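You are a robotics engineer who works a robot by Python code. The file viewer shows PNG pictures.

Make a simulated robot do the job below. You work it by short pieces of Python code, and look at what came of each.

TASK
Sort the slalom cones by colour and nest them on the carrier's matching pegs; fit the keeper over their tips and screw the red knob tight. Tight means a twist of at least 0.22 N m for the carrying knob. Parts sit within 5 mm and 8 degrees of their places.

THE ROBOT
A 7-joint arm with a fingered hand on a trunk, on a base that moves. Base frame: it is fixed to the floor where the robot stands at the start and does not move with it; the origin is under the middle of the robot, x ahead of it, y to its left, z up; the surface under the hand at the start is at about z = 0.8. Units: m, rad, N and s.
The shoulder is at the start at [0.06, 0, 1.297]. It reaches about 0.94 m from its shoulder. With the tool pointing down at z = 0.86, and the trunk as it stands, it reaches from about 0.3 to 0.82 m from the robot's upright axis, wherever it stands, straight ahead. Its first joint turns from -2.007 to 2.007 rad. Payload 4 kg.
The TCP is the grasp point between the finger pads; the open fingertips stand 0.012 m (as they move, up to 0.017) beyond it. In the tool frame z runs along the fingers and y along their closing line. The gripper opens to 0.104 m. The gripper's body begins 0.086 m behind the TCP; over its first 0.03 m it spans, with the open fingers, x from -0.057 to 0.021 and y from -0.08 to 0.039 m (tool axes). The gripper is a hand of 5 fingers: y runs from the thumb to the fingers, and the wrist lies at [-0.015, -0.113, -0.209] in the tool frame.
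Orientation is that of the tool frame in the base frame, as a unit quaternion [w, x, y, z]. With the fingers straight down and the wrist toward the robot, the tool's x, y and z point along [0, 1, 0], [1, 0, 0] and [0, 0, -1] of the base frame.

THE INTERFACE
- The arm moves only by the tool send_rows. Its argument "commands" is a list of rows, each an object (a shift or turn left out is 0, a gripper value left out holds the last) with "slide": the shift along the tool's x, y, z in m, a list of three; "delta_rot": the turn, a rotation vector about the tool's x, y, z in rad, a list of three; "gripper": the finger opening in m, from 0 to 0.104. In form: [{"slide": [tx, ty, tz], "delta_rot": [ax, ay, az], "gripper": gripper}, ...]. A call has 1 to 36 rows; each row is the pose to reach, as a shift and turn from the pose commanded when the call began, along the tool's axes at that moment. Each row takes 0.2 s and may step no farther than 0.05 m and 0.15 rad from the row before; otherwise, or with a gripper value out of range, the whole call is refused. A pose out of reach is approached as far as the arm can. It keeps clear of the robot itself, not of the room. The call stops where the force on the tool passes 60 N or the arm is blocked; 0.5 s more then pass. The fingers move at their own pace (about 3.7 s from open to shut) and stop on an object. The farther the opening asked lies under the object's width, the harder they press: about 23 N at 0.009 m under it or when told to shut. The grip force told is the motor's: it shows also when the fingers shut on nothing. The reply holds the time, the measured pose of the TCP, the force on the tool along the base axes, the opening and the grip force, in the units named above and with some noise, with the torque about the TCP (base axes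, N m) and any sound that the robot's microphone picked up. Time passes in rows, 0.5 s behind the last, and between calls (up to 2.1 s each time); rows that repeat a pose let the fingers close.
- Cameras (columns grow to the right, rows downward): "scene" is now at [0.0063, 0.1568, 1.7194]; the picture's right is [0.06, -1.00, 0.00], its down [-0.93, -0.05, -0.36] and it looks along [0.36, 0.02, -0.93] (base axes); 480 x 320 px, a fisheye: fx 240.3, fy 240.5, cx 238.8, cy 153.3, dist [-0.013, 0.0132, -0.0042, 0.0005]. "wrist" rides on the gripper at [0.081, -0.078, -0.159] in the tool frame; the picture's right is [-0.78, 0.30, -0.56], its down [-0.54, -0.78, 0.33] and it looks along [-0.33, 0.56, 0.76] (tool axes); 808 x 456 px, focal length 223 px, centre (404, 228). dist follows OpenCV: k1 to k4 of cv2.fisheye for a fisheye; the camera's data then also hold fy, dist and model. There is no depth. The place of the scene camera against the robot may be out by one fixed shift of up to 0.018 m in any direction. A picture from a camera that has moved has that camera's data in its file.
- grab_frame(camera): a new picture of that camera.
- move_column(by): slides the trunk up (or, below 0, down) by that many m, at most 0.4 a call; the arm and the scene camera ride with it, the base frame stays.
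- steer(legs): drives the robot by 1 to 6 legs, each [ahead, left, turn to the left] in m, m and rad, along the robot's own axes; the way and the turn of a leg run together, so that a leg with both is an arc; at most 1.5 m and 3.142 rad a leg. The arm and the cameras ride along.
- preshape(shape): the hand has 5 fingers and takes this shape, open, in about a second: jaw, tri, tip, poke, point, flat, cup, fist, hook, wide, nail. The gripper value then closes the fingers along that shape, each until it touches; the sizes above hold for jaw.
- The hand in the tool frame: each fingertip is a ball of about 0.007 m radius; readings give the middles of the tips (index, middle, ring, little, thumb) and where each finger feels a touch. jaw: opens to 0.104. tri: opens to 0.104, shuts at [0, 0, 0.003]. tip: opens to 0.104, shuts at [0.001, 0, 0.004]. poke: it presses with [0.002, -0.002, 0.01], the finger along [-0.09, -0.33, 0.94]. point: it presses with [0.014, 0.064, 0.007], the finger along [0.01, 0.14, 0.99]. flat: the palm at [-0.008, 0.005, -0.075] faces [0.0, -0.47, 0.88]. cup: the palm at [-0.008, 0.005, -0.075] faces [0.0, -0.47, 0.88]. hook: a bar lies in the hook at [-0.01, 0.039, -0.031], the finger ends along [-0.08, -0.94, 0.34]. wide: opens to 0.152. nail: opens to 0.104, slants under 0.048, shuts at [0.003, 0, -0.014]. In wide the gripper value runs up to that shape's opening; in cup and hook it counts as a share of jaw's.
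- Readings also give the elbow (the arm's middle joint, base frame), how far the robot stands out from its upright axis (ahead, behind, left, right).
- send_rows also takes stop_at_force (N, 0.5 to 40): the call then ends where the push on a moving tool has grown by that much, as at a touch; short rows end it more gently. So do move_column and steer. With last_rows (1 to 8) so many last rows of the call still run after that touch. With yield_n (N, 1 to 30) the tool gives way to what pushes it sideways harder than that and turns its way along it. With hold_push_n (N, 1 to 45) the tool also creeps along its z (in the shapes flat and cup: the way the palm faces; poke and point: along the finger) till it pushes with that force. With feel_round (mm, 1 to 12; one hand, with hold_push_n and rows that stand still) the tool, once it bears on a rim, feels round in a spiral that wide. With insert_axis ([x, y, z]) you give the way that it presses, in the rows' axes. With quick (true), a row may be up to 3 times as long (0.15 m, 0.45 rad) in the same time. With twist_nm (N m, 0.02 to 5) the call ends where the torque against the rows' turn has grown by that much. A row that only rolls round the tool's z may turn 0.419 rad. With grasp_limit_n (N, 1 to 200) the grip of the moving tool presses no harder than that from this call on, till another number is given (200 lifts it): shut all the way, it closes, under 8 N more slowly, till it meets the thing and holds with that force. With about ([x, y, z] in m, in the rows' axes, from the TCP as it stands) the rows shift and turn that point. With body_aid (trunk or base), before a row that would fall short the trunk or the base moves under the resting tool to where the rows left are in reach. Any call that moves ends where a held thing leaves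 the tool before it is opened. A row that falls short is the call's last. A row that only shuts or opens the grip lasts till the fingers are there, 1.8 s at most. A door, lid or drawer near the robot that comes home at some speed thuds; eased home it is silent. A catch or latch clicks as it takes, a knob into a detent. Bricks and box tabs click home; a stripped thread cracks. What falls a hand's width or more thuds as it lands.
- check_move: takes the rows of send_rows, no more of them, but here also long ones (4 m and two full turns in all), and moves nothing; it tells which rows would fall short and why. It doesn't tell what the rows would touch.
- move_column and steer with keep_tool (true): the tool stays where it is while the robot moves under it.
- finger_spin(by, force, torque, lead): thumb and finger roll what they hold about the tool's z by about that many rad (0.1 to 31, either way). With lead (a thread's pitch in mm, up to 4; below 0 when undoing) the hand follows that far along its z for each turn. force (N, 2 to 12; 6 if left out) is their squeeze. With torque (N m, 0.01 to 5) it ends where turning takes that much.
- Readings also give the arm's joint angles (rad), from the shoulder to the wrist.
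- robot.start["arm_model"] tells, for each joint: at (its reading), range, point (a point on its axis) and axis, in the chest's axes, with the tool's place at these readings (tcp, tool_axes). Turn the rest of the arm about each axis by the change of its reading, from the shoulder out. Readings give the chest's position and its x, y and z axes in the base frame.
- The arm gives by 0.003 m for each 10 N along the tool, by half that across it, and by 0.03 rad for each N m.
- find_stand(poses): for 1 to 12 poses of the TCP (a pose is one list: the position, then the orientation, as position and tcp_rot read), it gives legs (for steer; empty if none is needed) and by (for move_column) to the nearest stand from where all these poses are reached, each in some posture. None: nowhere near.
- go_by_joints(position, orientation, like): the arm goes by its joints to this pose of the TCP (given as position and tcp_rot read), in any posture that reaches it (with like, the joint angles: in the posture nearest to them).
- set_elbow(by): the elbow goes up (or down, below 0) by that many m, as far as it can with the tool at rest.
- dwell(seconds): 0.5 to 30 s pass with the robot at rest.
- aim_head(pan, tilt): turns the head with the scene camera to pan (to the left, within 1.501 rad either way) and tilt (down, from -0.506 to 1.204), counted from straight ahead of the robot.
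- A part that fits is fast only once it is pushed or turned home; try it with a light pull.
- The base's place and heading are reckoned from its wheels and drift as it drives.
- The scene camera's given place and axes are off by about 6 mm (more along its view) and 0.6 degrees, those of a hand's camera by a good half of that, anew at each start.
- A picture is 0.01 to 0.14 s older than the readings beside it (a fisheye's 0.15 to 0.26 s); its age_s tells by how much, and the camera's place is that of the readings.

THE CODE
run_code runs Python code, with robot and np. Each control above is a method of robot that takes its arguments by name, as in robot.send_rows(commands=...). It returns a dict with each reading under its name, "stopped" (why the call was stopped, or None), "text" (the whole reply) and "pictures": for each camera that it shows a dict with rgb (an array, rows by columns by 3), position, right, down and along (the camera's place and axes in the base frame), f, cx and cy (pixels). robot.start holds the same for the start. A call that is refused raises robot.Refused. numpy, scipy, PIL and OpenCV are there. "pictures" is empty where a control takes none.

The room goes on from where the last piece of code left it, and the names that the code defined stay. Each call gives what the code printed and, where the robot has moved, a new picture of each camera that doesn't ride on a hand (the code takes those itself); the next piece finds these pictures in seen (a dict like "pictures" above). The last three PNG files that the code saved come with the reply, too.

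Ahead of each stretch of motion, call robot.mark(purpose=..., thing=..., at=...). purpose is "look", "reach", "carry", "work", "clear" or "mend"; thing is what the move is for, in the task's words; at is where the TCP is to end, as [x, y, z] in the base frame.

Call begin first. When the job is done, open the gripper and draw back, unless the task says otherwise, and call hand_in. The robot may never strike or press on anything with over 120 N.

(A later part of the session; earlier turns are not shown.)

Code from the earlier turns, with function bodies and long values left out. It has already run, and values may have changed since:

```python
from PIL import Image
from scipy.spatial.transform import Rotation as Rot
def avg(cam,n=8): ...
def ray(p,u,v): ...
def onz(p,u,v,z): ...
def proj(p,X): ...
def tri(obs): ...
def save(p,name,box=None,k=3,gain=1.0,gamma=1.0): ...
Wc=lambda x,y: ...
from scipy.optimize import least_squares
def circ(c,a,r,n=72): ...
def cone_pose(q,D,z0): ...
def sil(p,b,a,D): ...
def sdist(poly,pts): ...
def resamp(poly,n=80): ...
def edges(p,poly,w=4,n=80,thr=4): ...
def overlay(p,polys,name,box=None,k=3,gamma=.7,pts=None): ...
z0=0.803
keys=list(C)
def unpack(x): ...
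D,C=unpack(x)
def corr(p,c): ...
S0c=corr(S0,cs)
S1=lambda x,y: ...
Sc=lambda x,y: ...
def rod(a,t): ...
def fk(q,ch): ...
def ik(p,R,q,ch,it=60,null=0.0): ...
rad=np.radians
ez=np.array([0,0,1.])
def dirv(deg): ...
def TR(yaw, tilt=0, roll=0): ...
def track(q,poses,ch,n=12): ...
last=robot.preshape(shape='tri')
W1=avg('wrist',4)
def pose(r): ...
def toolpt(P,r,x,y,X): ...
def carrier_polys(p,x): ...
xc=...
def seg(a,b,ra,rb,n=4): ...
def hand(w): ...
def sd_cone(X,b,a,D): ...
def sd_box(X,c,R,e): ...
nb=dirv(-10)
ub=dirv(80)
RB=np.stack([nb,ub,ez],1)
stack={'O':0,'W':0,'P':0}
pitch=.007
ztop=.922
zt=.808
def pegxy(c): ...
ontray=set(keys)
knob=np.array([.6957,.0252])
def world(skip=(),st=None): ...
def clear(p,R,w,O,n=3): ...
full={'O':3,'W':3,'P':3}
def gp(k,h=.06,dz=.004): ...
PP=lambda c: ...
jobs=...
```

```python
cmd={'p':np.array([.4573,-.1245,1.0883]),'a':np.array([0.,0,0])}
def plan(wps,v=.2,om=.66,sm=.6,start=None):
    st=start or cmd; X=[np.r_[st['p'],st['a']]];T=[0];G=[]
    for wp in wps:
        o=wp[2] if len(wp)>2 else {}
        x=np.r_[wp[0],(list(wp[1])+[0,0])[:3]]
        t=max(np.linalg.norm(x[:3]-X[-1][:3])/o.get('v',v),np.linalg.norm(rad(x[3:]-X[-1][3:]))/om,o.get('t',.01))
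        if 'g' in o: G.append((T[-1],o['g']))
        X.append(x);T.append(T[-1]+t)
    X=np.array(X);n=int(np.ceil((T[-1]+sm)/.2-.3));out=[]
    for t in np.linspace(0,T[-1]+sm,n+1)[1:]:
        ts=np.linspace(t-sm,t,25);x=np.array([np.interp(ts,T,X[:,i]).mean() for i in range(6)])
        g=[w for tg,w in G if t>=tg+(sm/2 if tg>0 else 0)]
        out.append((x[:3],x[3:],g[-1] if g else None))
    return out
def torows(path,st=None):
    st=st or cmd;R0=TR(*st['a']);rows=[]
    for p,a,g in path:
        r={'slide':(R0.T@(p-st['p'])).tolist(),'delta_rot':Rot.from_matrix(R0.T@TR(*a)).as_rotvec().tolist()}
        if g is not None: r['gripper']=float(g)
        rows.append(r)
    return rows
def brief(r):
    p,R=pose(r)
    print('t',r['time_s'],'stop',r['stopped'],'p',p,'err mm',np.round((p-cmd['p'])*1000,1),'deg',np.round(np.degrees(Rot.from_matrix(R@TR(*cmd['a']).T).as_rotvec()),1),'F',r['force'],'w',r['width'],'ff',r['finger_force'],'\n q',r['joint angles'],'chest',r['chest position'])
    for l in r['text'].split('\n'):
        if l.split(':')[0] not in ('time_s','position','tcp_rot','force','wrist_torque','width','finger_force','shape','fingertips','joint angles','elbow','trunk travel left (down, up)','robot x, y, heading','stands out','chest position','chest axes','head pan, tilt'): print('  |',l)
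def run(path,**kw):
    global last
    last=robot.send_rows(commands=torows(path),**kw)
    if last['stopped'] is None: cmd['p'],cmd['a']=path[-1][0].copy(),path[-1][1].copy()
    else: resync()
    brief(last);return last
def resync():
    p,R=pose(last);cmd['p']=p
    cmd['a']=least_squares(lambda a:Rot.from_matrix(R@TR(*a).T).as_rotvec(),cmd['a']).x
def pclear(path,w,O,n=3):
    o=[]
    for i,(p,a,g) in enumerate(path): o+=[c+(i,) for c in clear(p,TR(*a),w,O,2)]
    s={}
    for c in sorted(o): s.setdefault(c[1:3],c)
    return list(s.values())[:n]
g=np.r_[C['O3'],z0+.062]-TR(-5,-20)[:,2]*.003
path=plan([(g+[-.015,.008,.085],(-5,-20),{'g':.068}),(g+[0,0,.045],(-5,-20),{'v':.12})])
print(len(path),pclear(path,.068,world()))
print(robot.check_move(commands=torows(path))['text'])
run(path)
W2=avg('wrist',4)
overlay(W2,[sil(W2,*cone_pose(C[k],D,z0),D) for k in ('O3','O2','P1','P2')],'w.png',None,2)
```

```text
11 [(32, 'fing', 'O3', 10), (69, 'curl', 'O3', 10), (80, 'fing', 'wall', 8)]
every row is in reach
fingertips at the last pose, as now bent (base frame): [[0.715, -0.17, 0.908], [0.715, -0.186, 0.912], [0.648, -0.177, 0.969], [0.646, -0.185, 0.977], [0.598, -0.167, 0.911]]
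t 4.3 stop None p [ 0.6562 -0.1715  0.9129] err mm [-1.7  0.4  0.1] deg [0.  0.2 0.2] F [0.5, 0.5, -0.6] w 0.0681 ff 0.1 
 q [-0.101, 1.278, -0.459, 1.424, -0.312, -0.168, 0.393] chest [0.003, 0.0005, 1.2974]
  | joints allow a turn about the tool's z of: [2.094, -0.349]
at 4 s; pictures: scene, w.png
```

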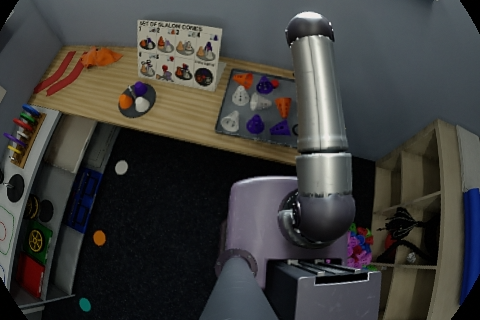

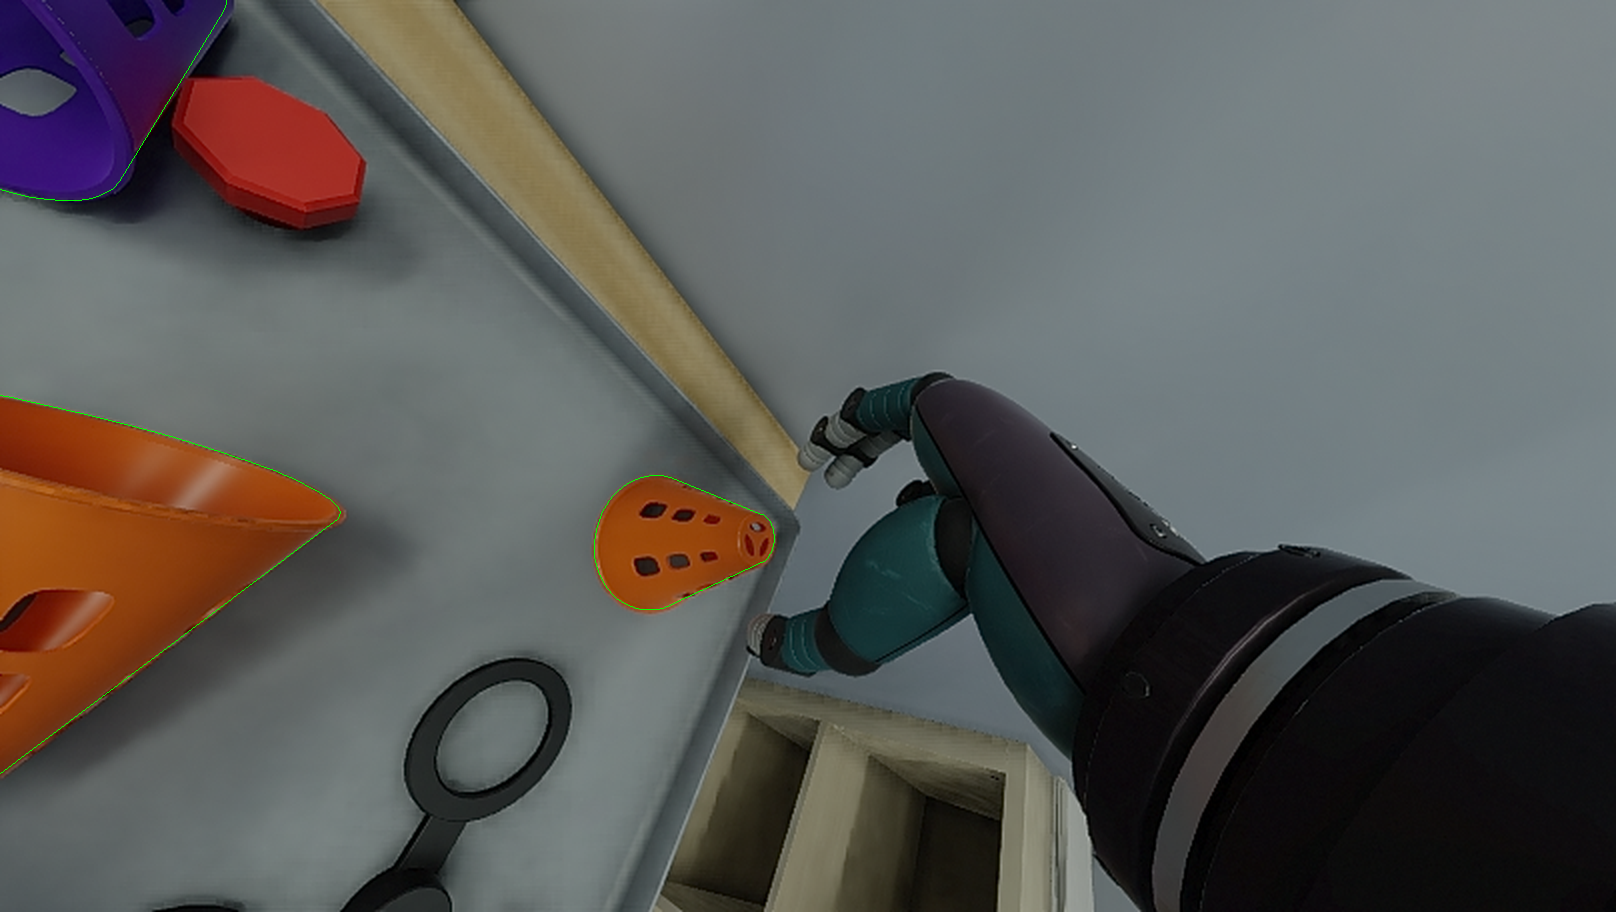

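```python
def shut(path,w=0.0,n=1):
    p,a,_=path[-1] if path else (cmd['p'],cmd['a'],0)
    return path+[(p,a,w)]*n
run(shut(plan([(g,(-5,-20))],v=.08,sm=.4),0.0,2),grasp_limit_n=8)
print(last['fingertips'])
def fitfree(P,b,a,ws=(8,5,3,2),D_=None,mask=None):
    D_=D if D_ is None else D_
    u=np.cross(a,[.3,.9,.1]);u/=np.linalg.norm(u);v=np.cross(a,u)
    f=lambda x:(b+x[:3],(a+x[3]*u+x[4]*v)/np.linalg.norm(a+x[3]*u+x[4]*v));x=np.zeros(5)
    for w in ws:
        E=edges(P,sil(P,*f(x),D_),w,120)
        if mask is not None: E=E[mask(E)]
        r=least_squares(lambda x:np.r_[sdist(sil(P,*f(x),D_),E),x[:3]*20,x[3:]],x,loss='cauchy',f_scale=.3*w,x_scale=[.01]*3+[.1]*2);x=r.x
    return (*f(x),np.median(np.abs(r.fun)),E)
def handmask(P,r):
    p,R=pose(r);S=np.vstack([v for k,v in hand(r['width']).items() if k in('fing','curl','palm')]);X=p+S[:,:3]@R.T
    U=proj(P,X);rr=S[:,3]*P['f']/((X-P['position'])@P['along'])+3
    return lambda E:(np.linalg.norm(E[:,None]-U[None],axis=2)>rr).all(1)
W3=avg('wrist',3)
b,a,e,E=fitfree(W3,*cone_pose(C['O3'],D,z0),mask=handmask(W3,last));print(b,a,e)
overlay(W3,[sil(W3,b,a,D)],'w.png',(280,170,540,380),5,pts=E)
```

```text
t 8.3 stop None p [ 0.6572 -0.1724  0.8689] err mm [-0.7 -0.5  1.1] deg [0.  0.2 0.2] F [0.0, -0.2, 0.2] w 0.0313 ff 6.6 
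 q [-0.11, 1.401, -0.485, 1.347, -0.257, -0.197, 0.405] chest [0.003, 0.0005, 1.2974]
  | mean force: [-0.07, -0.06, 0.53]
  | touch: [[0.0095, 0.0174, 0.0059], [-0.0073, 0.0137, 0.0051], -, -, [0.0015, -0.0212, 0.0041]]
  | joints allow a turn about the tool's z of: [1.92, -0.349]
[[0.0093, 0.0209, 0.0045], [-0.0093, 0.0192, 0.0036], [-0.0246, -0.0078, -0.062], [-0.0359, -0.0068, -0.0681], [-0.0004, -0.0257, 0.0035]]
[ 0.654  -0.1706  0.8047] [ 0.0471 -0.059   0.9971] 0.23202809606651303
at 8 s; pictures: scene, w.png
```

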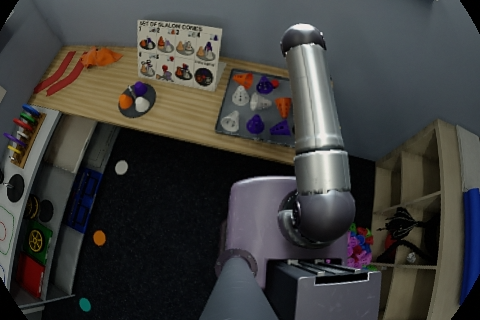

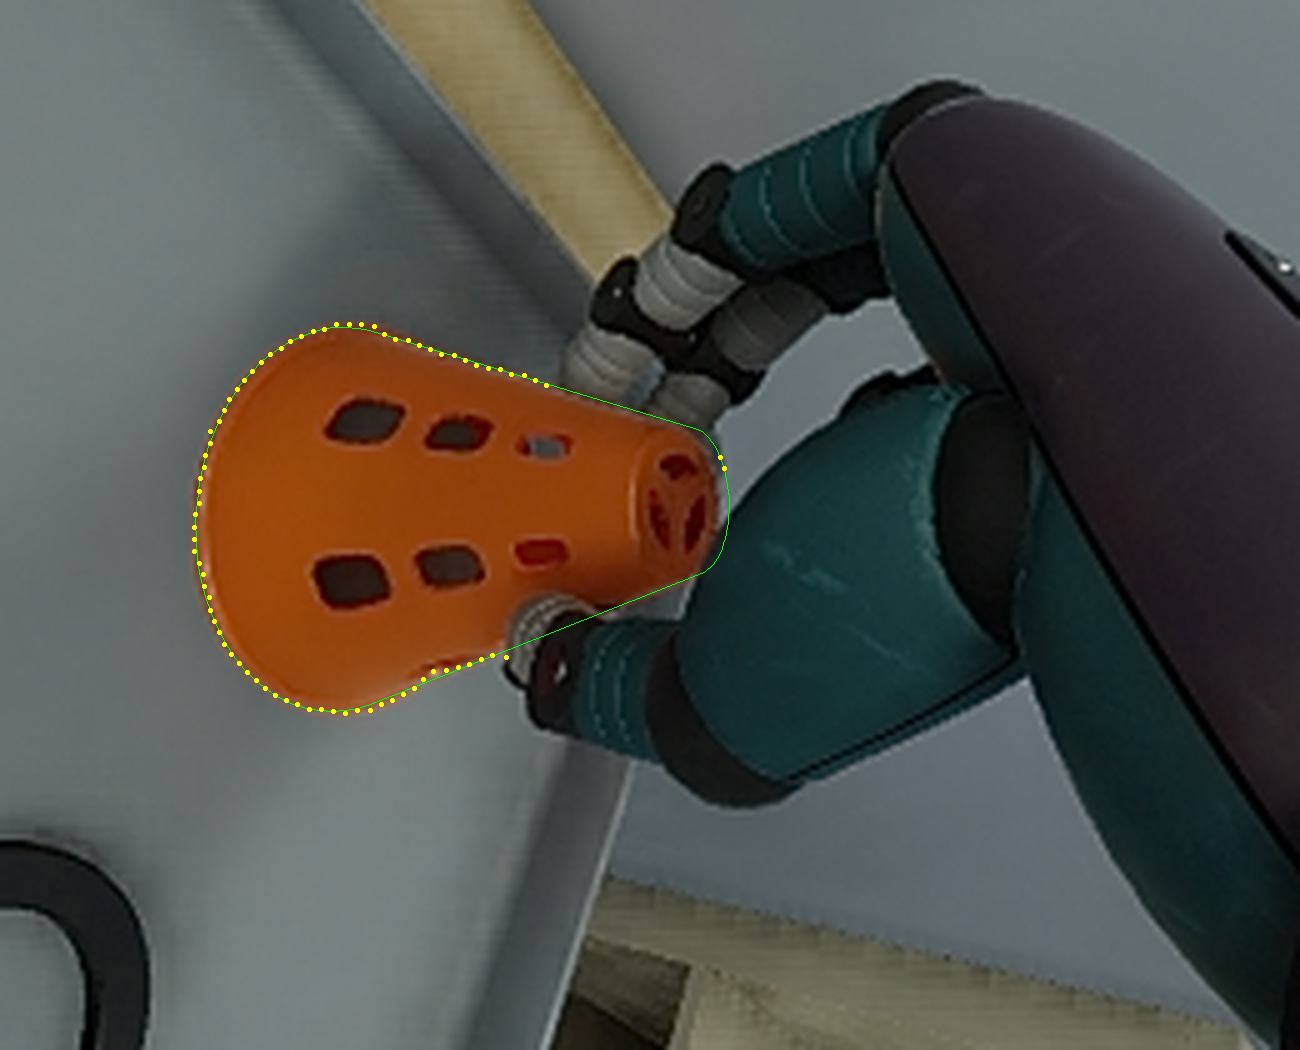

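```python
robot.mark(purpose='carry',thing='orange slalom cone',at=[*pegxy('O'),0.88])
path=plan([(g+[-.005,0,.07],(-5,-20),{'v':.12}),([.49,.15,1.10],(12,-20))])
run(path)
if last['stopped'] is None and last['width']>.02:
    last=robot.steer(legs=[[0.072,0.38,0]]); resync(); print(last['text'])
    W4=avg('wrist',4);S4=avg('scene',8);save(W4,'w.png',None,2,gamma=.7)
```

```text
t 11.9 stop None p [0.4895 0.151  1.0998] err mm [-0.5  1.  -0.2] deg [-0.2  0.   0.1] F [0.3, 0.2, -0.1] w 0.0291 ff 7.2 
 q [-1.264, 0.728, -0.878, 2.077, -0.07, 0.042, 0.414] chest [0.001, 0.0019, 1.2975]
  | touch: [[0.0095, 0.0176, 0.006], [-0.0057, 0.0151, 0.0059], -, -, [0.0017, -0.0206, 0.0045]]
  | joints allow a turn about the tool's z of: [3.316, -4.014]
time_s: 15.1
position: [0.5484, 0.4625, 1.1004]
tcp_rot: [0.136, 0.615, 0.768, -0.11]
force: [-0.5, -0.1, 0.0]
wrist_torque: [0.0, -0.02, 0.01]
width: 0.0001
finger_force: 7.9
shape: tri
fingertips: [[0.0092, 0.0034, 0.003], [-0.0087, 0.0022, 0.003], [-0.0252, -0.0067, -0.059], [-0.0356, -0.0076, -0.0643], [-0.0001, -0.0048, 0.0027]]
joint angles: [-1.262, 0.726, -0.876, 2.075, -0.072, 0.042, 0.412]
elbow: [0.1908, 0.5311, 1.559]
trunk travel left (down, up): [-0.878, 0.112]
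robot x, y, heading: [0.0579, 0.3135, 0.005]
stands out: [0.534, 0.276, 0.299, 0.276]
chest position: [0.0623, 0.3107, 1.2983]
chest axes: [[1.0, 0.0056, -0.001], [-0.0056, 1.0, -0.0019], [0.0009, 0.0019, 1.0]]
head pan, tilt: [0.058, 1.201]
heard: thud
stopped in leg 1: the held thing left the tool; the commanded pose is now the measured one
at 15 s; pictures: scene, w.png
```

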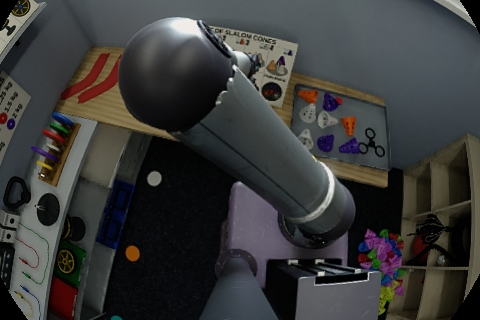

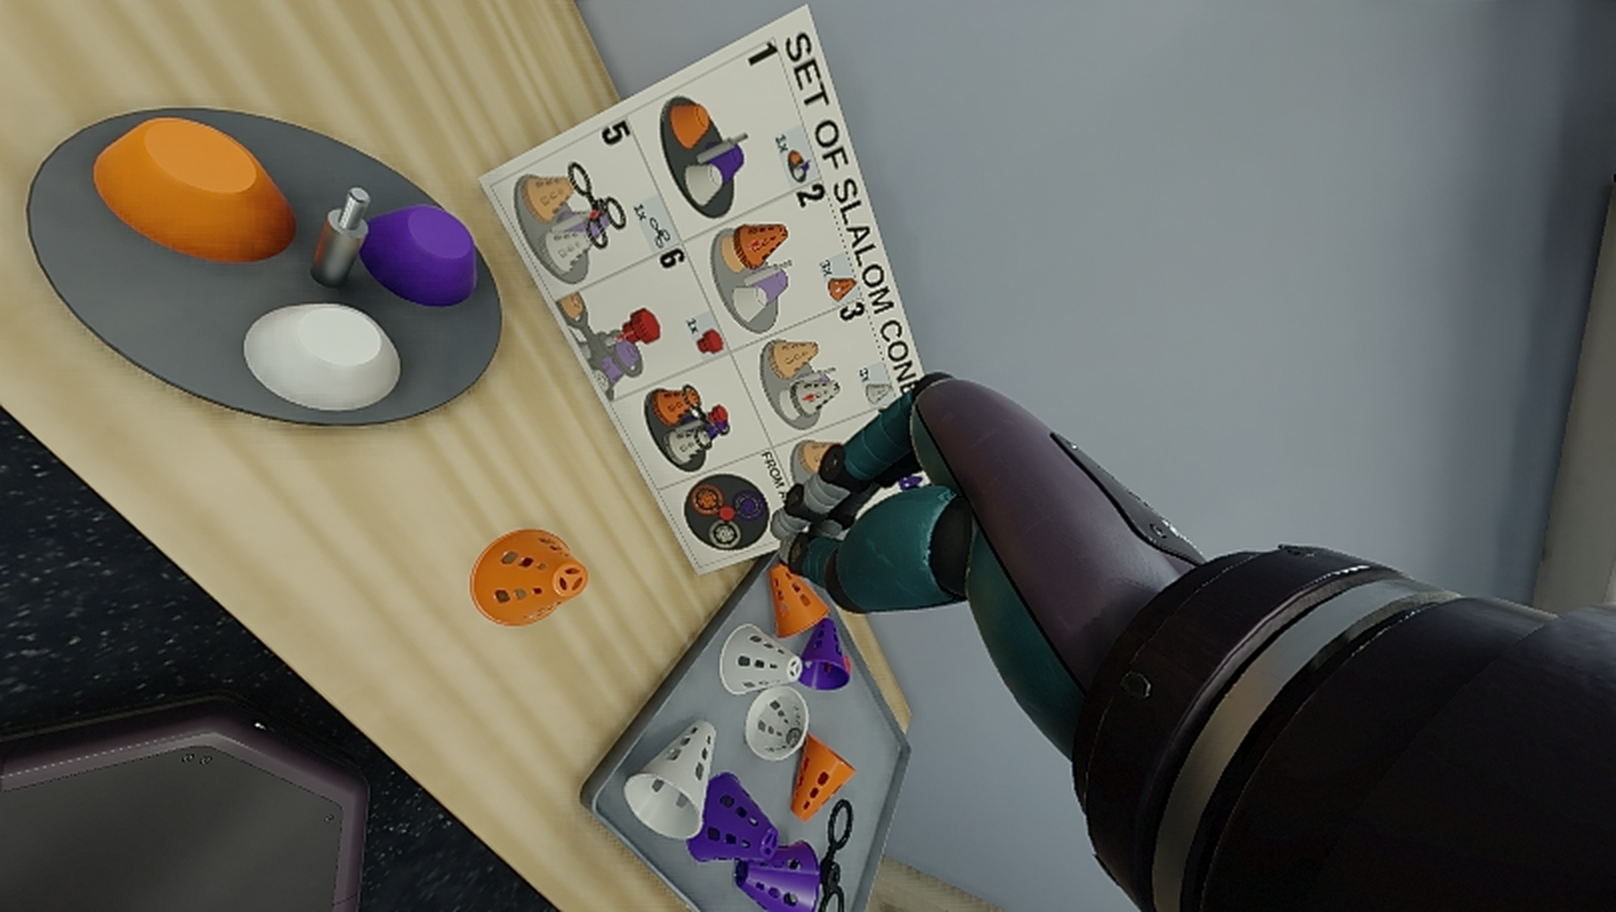

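```python
def fitcone(P,q,z=None,ws=(6,4,3,2),mask=None):
    z=z0 if z is None else z
    for w in ws:
        E=edges(P,sil(P,*cone_pose(q,D,z),D),w,100)
        if mask is not None: E=E[mask(E)]
        r=least_squares(lambda x:sdist(sil(P,*cone_pose(x,D,z),D),E),q,loss='cauchy',f_scale=.3*w,x_scale=[.01,.01,.1][:len(q)]);q=r.x
    return q,np.median(np.abs(r.fun))
for k in ('W1','W3','O2','P3','O1','W2'):
    q,e=fitcone(W4,C[k],ws=(4,3,2));print(k,q-C[k],e)
zb=.8
qO,e=fitcone(W4,onz(W4,523/2,577/2,zb)[:2],zb);print('O3',qO,e)
for w in (8,6,4,2,2):
    E=[edges(W4,P,w,80,3) for P in carrier_polys(W4,xc)]
    r=least_squares(lambda x:np.concatenate([sdist(P,e) for P,e in zip(carrier_polys(W4,x),E)]+[[(x[8]-.806)/.001]]),xc,loss='soft_l1',f_scale=.4,x_scale=.01);xc=r.x
print(xc,np.degrees(xc[2]),np.std(r.fun))
overlay(W4,carrier_polys(W4,xc)+[sil(W4,*cone_pose(qO,D,zb),D)],'w.png',(0,40,320,330),4,pts=proj(W4,[[xc[0],xc[1],z] for z in (.806,.88,.89,.9,.91,.92)]))
im=Image.fromarray(np.clip(W4['rgb']*1.4,0,255).astype(np.uint8)).crop((230,0,480,300)).resize((1250,1500),Image.LANCZOS).rotate(68,expand=True);im.save('s.png')
```

```text
W1 [ 0.0021  0.0034 -0.0198] 0.22467574574221977
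W3 [0.0028 0.0032] 0.2918926651902548
O2 [-0.0008  0.0094  0.1104] 0.3270725664441959
P3 [0.0025 0.0006] 0.2081556889055589
O1 [0.0032 0.0029 0.0133] 0.23867067219886023
W2 [ 0.0034  0.0015 -0.0286] 0.24171001150763916
O3 [0.532  0.4412] 0.2724055856895559
[0.5855 0.6818 1.9323 0.0561 0.0346 0.021  0.0446 0.1    0.8064] 110.71181031672529 0.3278929038978488
at 15 s; pictures: w.png, s.png
```

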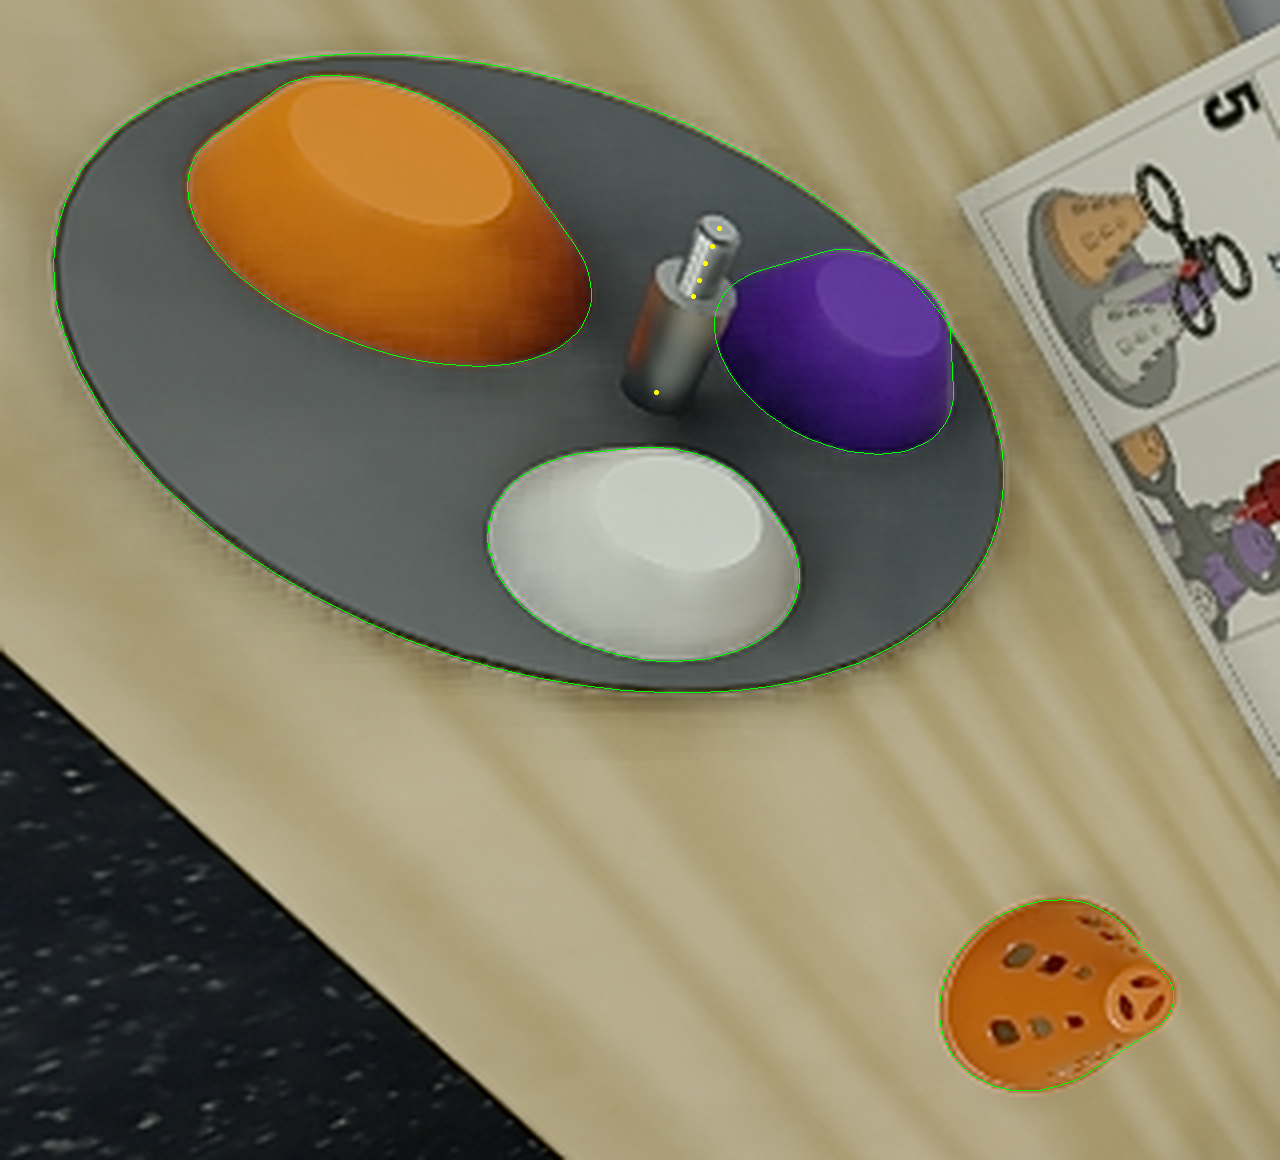

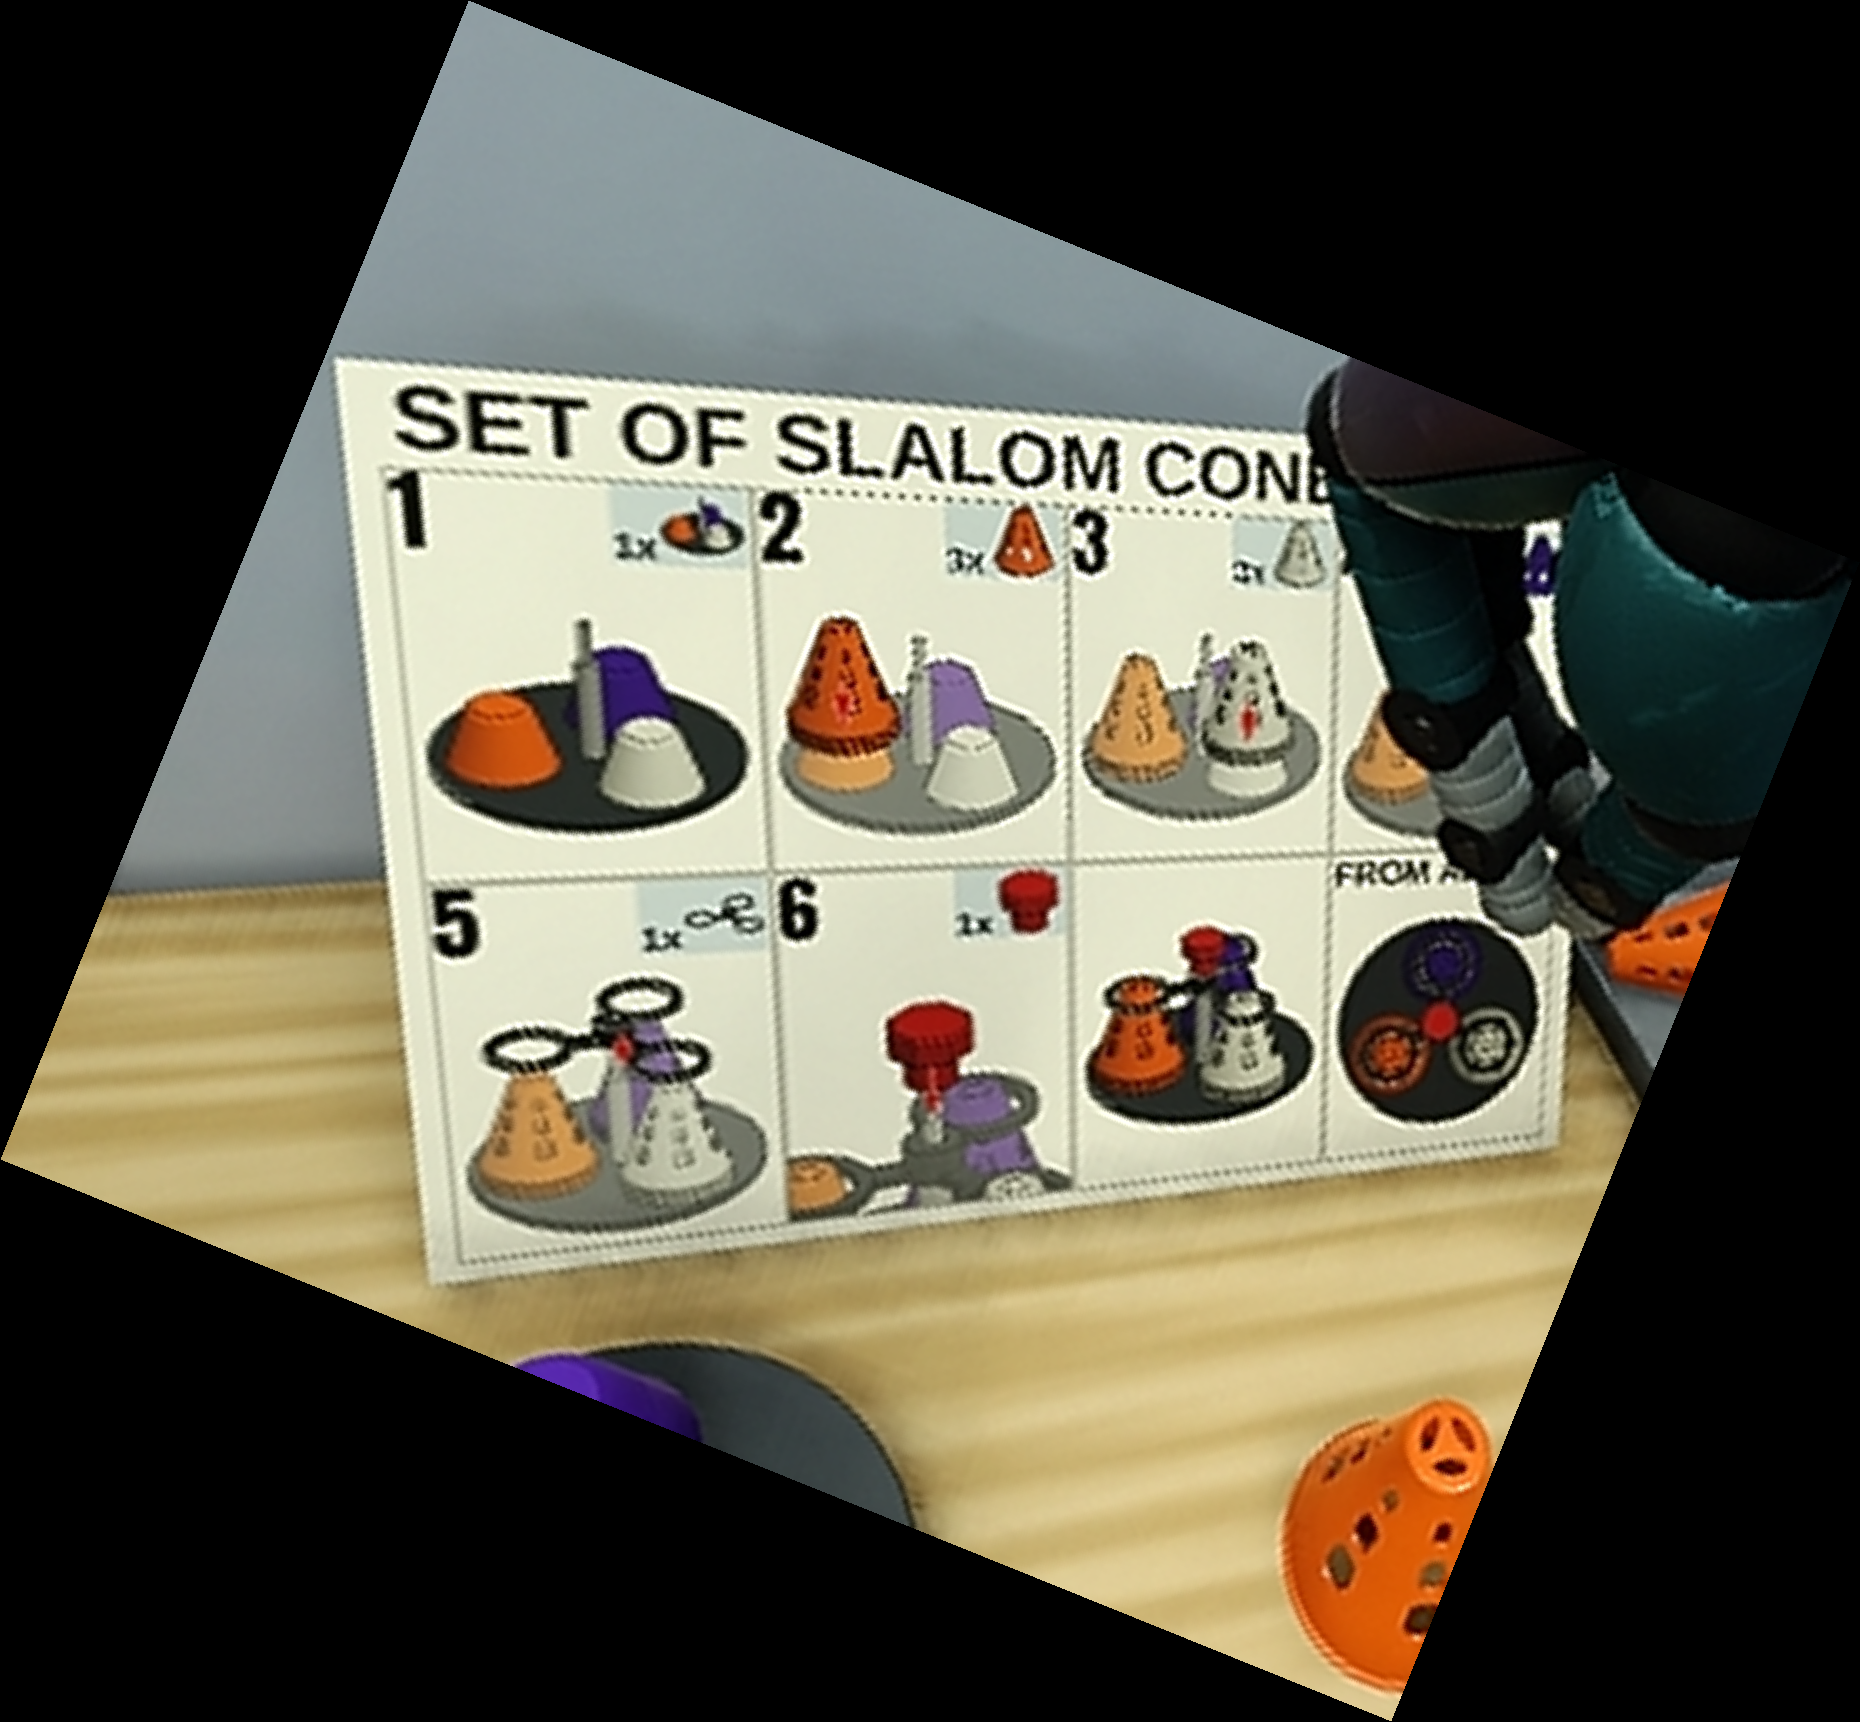

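```python
ztop=.918; zt=.8064
robot.mark(purpose='mend',thing='orange slalom cone',at=[*qO,0.85])
last=robot.steer(legs=[[0.012,0.066,0]]); print(last['stopped'],last['robot x, y, heading'])
last=robot.move_column(by=-0.1); resync(); brief(last)
W5=avg('wrist',4)
ds=[]
for k in ('W1','W3','P3','W2'):
    q,e=fitcone(W5,C[k]+np.r_[.003,.003,0][:len(C[k])],ws=(3,2,2));print(k,q-C[k],e)
qO,e=fitcone(W5,qO,zb);print('O3',qO,e)
def fitcarrier(P,ws=(8,5,3,2),which=(0,1,2,3),mask=None):
    f=lambda y:[carrier_polys(P,np.r_[y,xc[3:]])[i] for i in which];y=xc[:3].copy()
    for w in ws:
        E=[edges(P,Q,w,80,3) for Q in f(y)]
        if mask is not None: E=[e[mask(e)] for e in E]
        r=least_squares(lambda y:np.concatenate([sdist(Q,e) for Q,e in zip(f(y),E)]),y,loss='cauchy',f_scale=.3*w,x_scale=[.01,.01,.1]);y=r.x
    return y,np.median(np.abs(r.fun))
y,e=fitcarrier(W5);print(y,xc[:3],e)
overlay(W5,carrier_polys(W5,np.r_[y,xc[3:]])+[sil(W5,*cone_pose(qO,D,zb),D)],'w.png',None,2)
```

```text
None [0.0736, 0.3731, 0.005]
t 19.1 stop None p [0.5587 0.5289 0.9994] err mm [0. 0. 0.] deg [ 0. -0. -0.] F [-0.5, -0.3, 0.3] w 0.0001 ff 3.2 
 q [-1.262, 0.724, -0.878, 2.075, -0.051, 0.045, 0.389] chest [0.0713, 0.3754, 1.1955]
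W1 [0.0031 0.0027 0.0011] 0.24920969159430073
W3 [0.0042 0.0025] 0.24988268995386714
P3 [0.0035 0.002 ] 0.25734844708802207
W2 [ 0.0039  0.0009 -0.    ] 0.26338840795482443
O3 [0.5331 0.4416] 0.2554627560939533
[0.5869 0.6813 1.9301] [0.5855 0.6818 1.9323] 0.24690242270192136
at 19 s; pictures: scene, w.png
```

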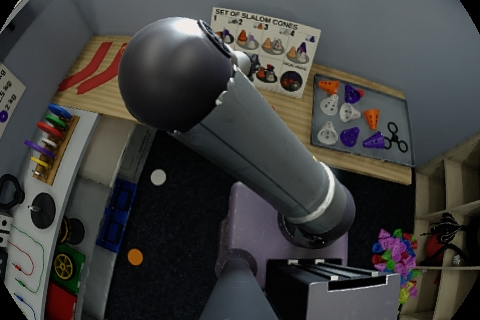

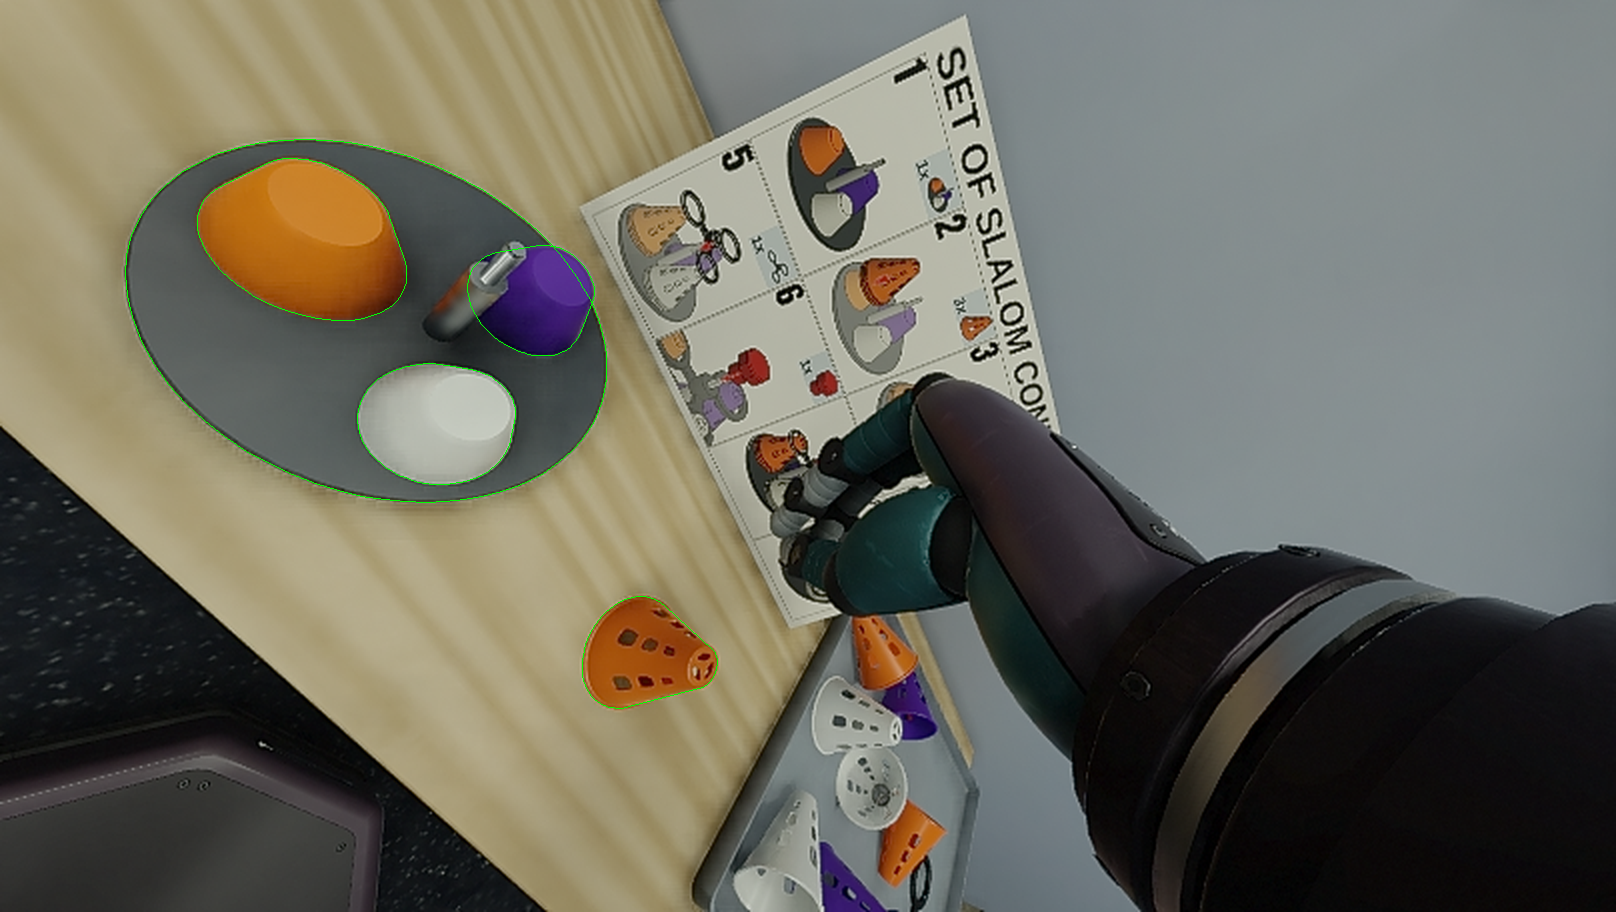

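```python
xc[:3]=y; drift=np.array([.0036,.0021])
for k in keys: C[k]=C[k].copy(); C[k][:2]+=drift
knob=knob+drift; C['O3']=qO
O=world(('pegO','O3'))
for t in (0,-8,-15): print(t,[(yy,clear(np.r_[pegxy('O'),.86],TR(yy,t),.066,O,1)[0][0]) for yy in (20,30,40,50)])
A=(20,-8); g=np.r_[qO,zb+.047]-TR(*A)[:,2]*.003+TR(*A)[:,1]*.001
path=plan([(g+[0,0,.06],A,{'g':.07,'t':1.9}),(g,A,{'v':.07})])
print(len(path),pclear(path,.07,world()))
run(shut(path,0.0,2),grasp_limit_n=3);print(last['fingertips'])
W6=robot.grab_frame(camera='wrist')['pictures']['wrist']
overlay(W6,[sil(W6,*cone_pose(qO,D,zb),D)],'w.png',(280,170,540,380),5)
```

```text
0 [(20, 6), (30, 8), (40, 8), (50, 11)]
-8 [(20, 13), (30, 15), (40, 16), (50, 17)]
-15 [(20, 20), (30, 22), (40, 23), (50, 23)]
17 [(7, 'curl', 'O3', 16), (9, 'fing', 'O3', 16), (145, 'fing', 'post', 0)]
t 24.8 stop None p [0.5343 0.4411 0.8498] err mm [ 0.4 -1.3 -0.2] deg [-0.1  0.2 -0.3] F [0.1, -0.2, 1.4] w 0.0416 ff 2.5 
 q [-0.576, 1.002, -0.45, 2.182, -0.319, -0.679, 0.379] chest [0.0724, 0.3761, 1.1978]
  | mean force: [0.53, 0.02, -0.11]
  | touch: [[0.0092, 0.0227, 0.0064], [-0.006, 0.0217, 0.0046], -, -, [0.0012, -0.0241, 0.0045]]
  | joints allow a turn about the tool's z of: [3.84, -5.76]
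[[0.0096, 0.0267, 0.0041], [-0.0096, 0.026, 0.0039], [-0.0246, -0.0063, -0.0598], [-0.0356, -0.0083, -0.066], [0.0, -0.0299, 0.0027]]
at 25 s; pictures: scene, w.png
```

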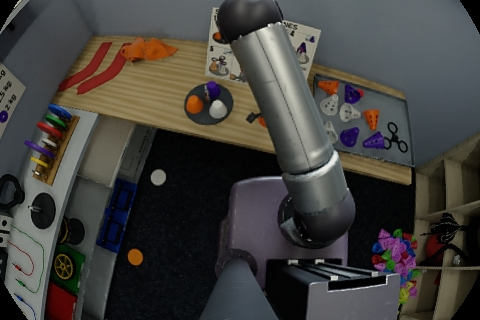

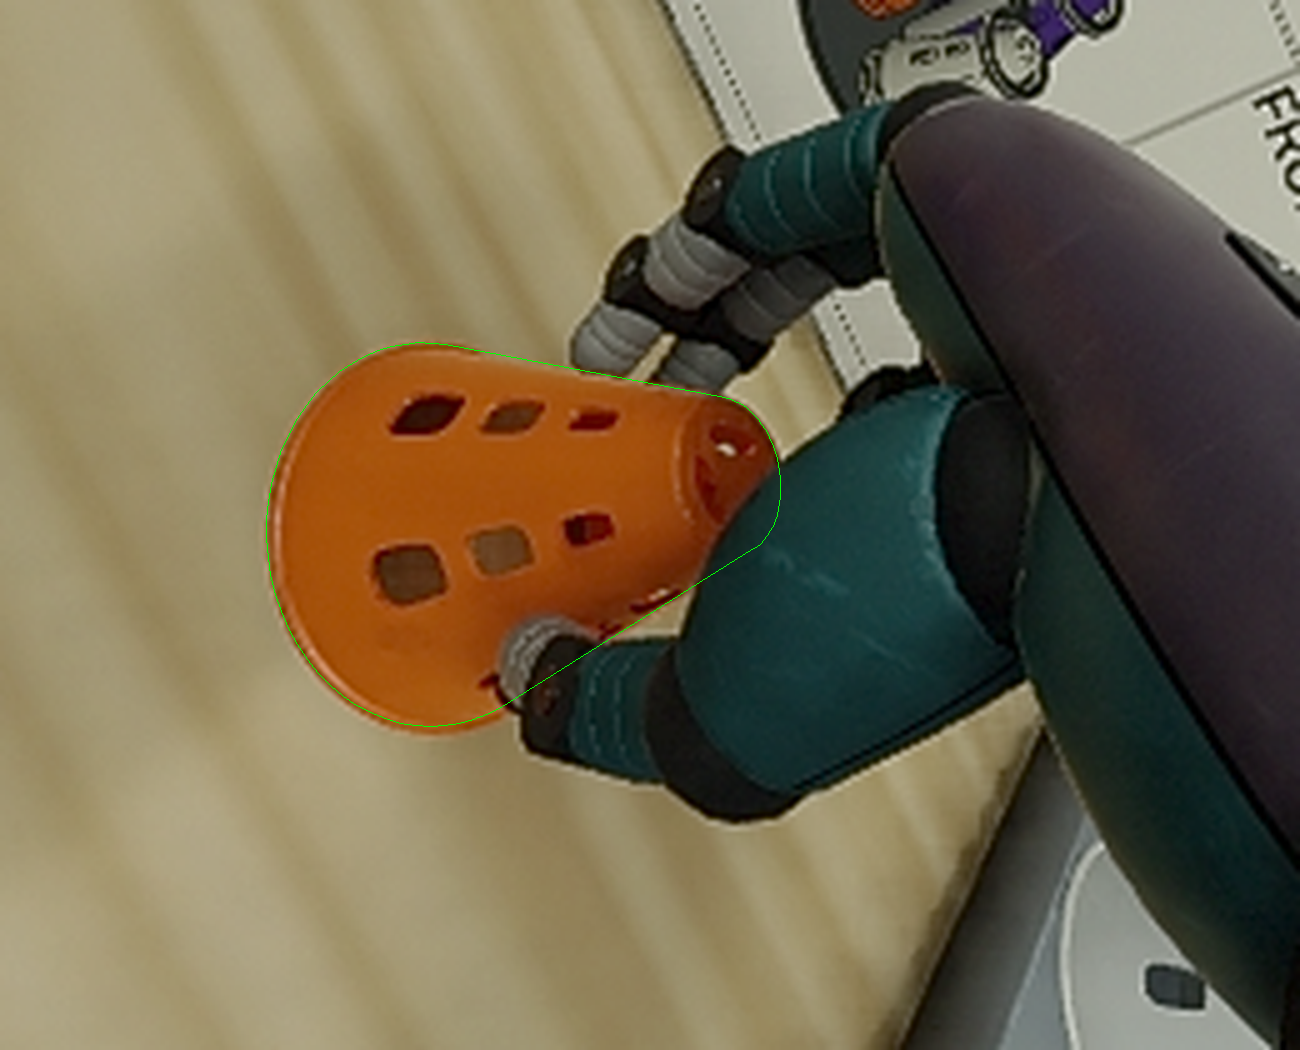

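```python
robot.mark(purpose='carry',thing='orange slalom cone',at=[*pegxy('O'),0.86])
def inhand(b,a):
    R=TR(*cmd['a']);return R.T@(b-cmd['p']),R.T@a
hb,ha=inhand(np.r_[qO,zb]-TR(*A)[:,1]*.0015,ez)
def tcp_for(b,A): return np.array(b)-TR(*A)@hb
def cclear(path,O,n=3):
    L=np.vstack([circ(hb,ha,D[0],24),circ(hb+ha*.04,ha,.025,12),circ(hb+ha*.08,ha,.012,8)]);s={}
    for i,(p,a,g) in enumerate(path):
        X=p+L@TR(*a).T
        for k,f in O.items(): s[k]=min(s.get(k,(999,)),(round(f(X).min()*1000),k,i))
    return sorted(s.values())[:n]
A2=(35,-8)
path=plan([(g+[0,0.01,.075],A,{'v':.1}),([.515,.68,.93],(32,-8),{'v':.16}),(tcp_for([*pegxy('O'),.874],A2),A2,{'v':.12}),(tcp_for([*pegxy('O'),.858],A2),A2,{'v':.06})])
print(len(path),cclear(path,world(('O3','table'))))
run(path);print(last['fingertips'])
W7=robot.grab_frame(camera='wrist')['pictures']['wrist']
p,R=pose(last);b0,a0=p+R@hb,R@ha
b,a,e,E=fitfree(W7,b0,a0,mask=handmask(W7,last));print(b0,b,a,e,pegxy('O'))
overlay(W7,[sil(W7,b0,a0,D)]+carrier_polys(W7,xc),'w.png',(240,150,540,420),4,pts=E)
```

```text
19 [(7, 'post', 14), (19, 'pegO', 18), (26, 'pegW', 9)]
t 29.1 stop None p [0.5722 0.736  0.9077] err mm [ 3.2  0.3 -0.3] deg [ 0.1 -0.2 -0. ] F [-0.1, 1.0, 0.2] w 0.0411 ff 2.9 
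 q [-0.995, 0.929, -0.349, 1.702, -0.134, -0.073, 0.354] chest [0.0724, 0.3769, 1.1965]
  | touch: [[0.0082, 0.0225, 0.0062], [-0.0064, 0.0213, 0.0054], -, -, [0.0017, -0.0239, 0.0047]]
  | joints allow a turn about the tool's z of: [2.967, -3.316]
[[0.0096, 0.0267, 0.0041], [-0.0096, 0.026, 0.0039], [-0.0246, -0.0063, -0.0598], [-0.0356, -0.0083, -0.066], [0.0, -0.0299, 0.0027]]
[0.5705 0.7343 0.8577] [0.5687 0.7373 0.8672] [-0.1048 -0.0359  0.9938] 0.2601586749563223 [0.5672 0.7339]
at 29 s; pictures: scene, w.png
```

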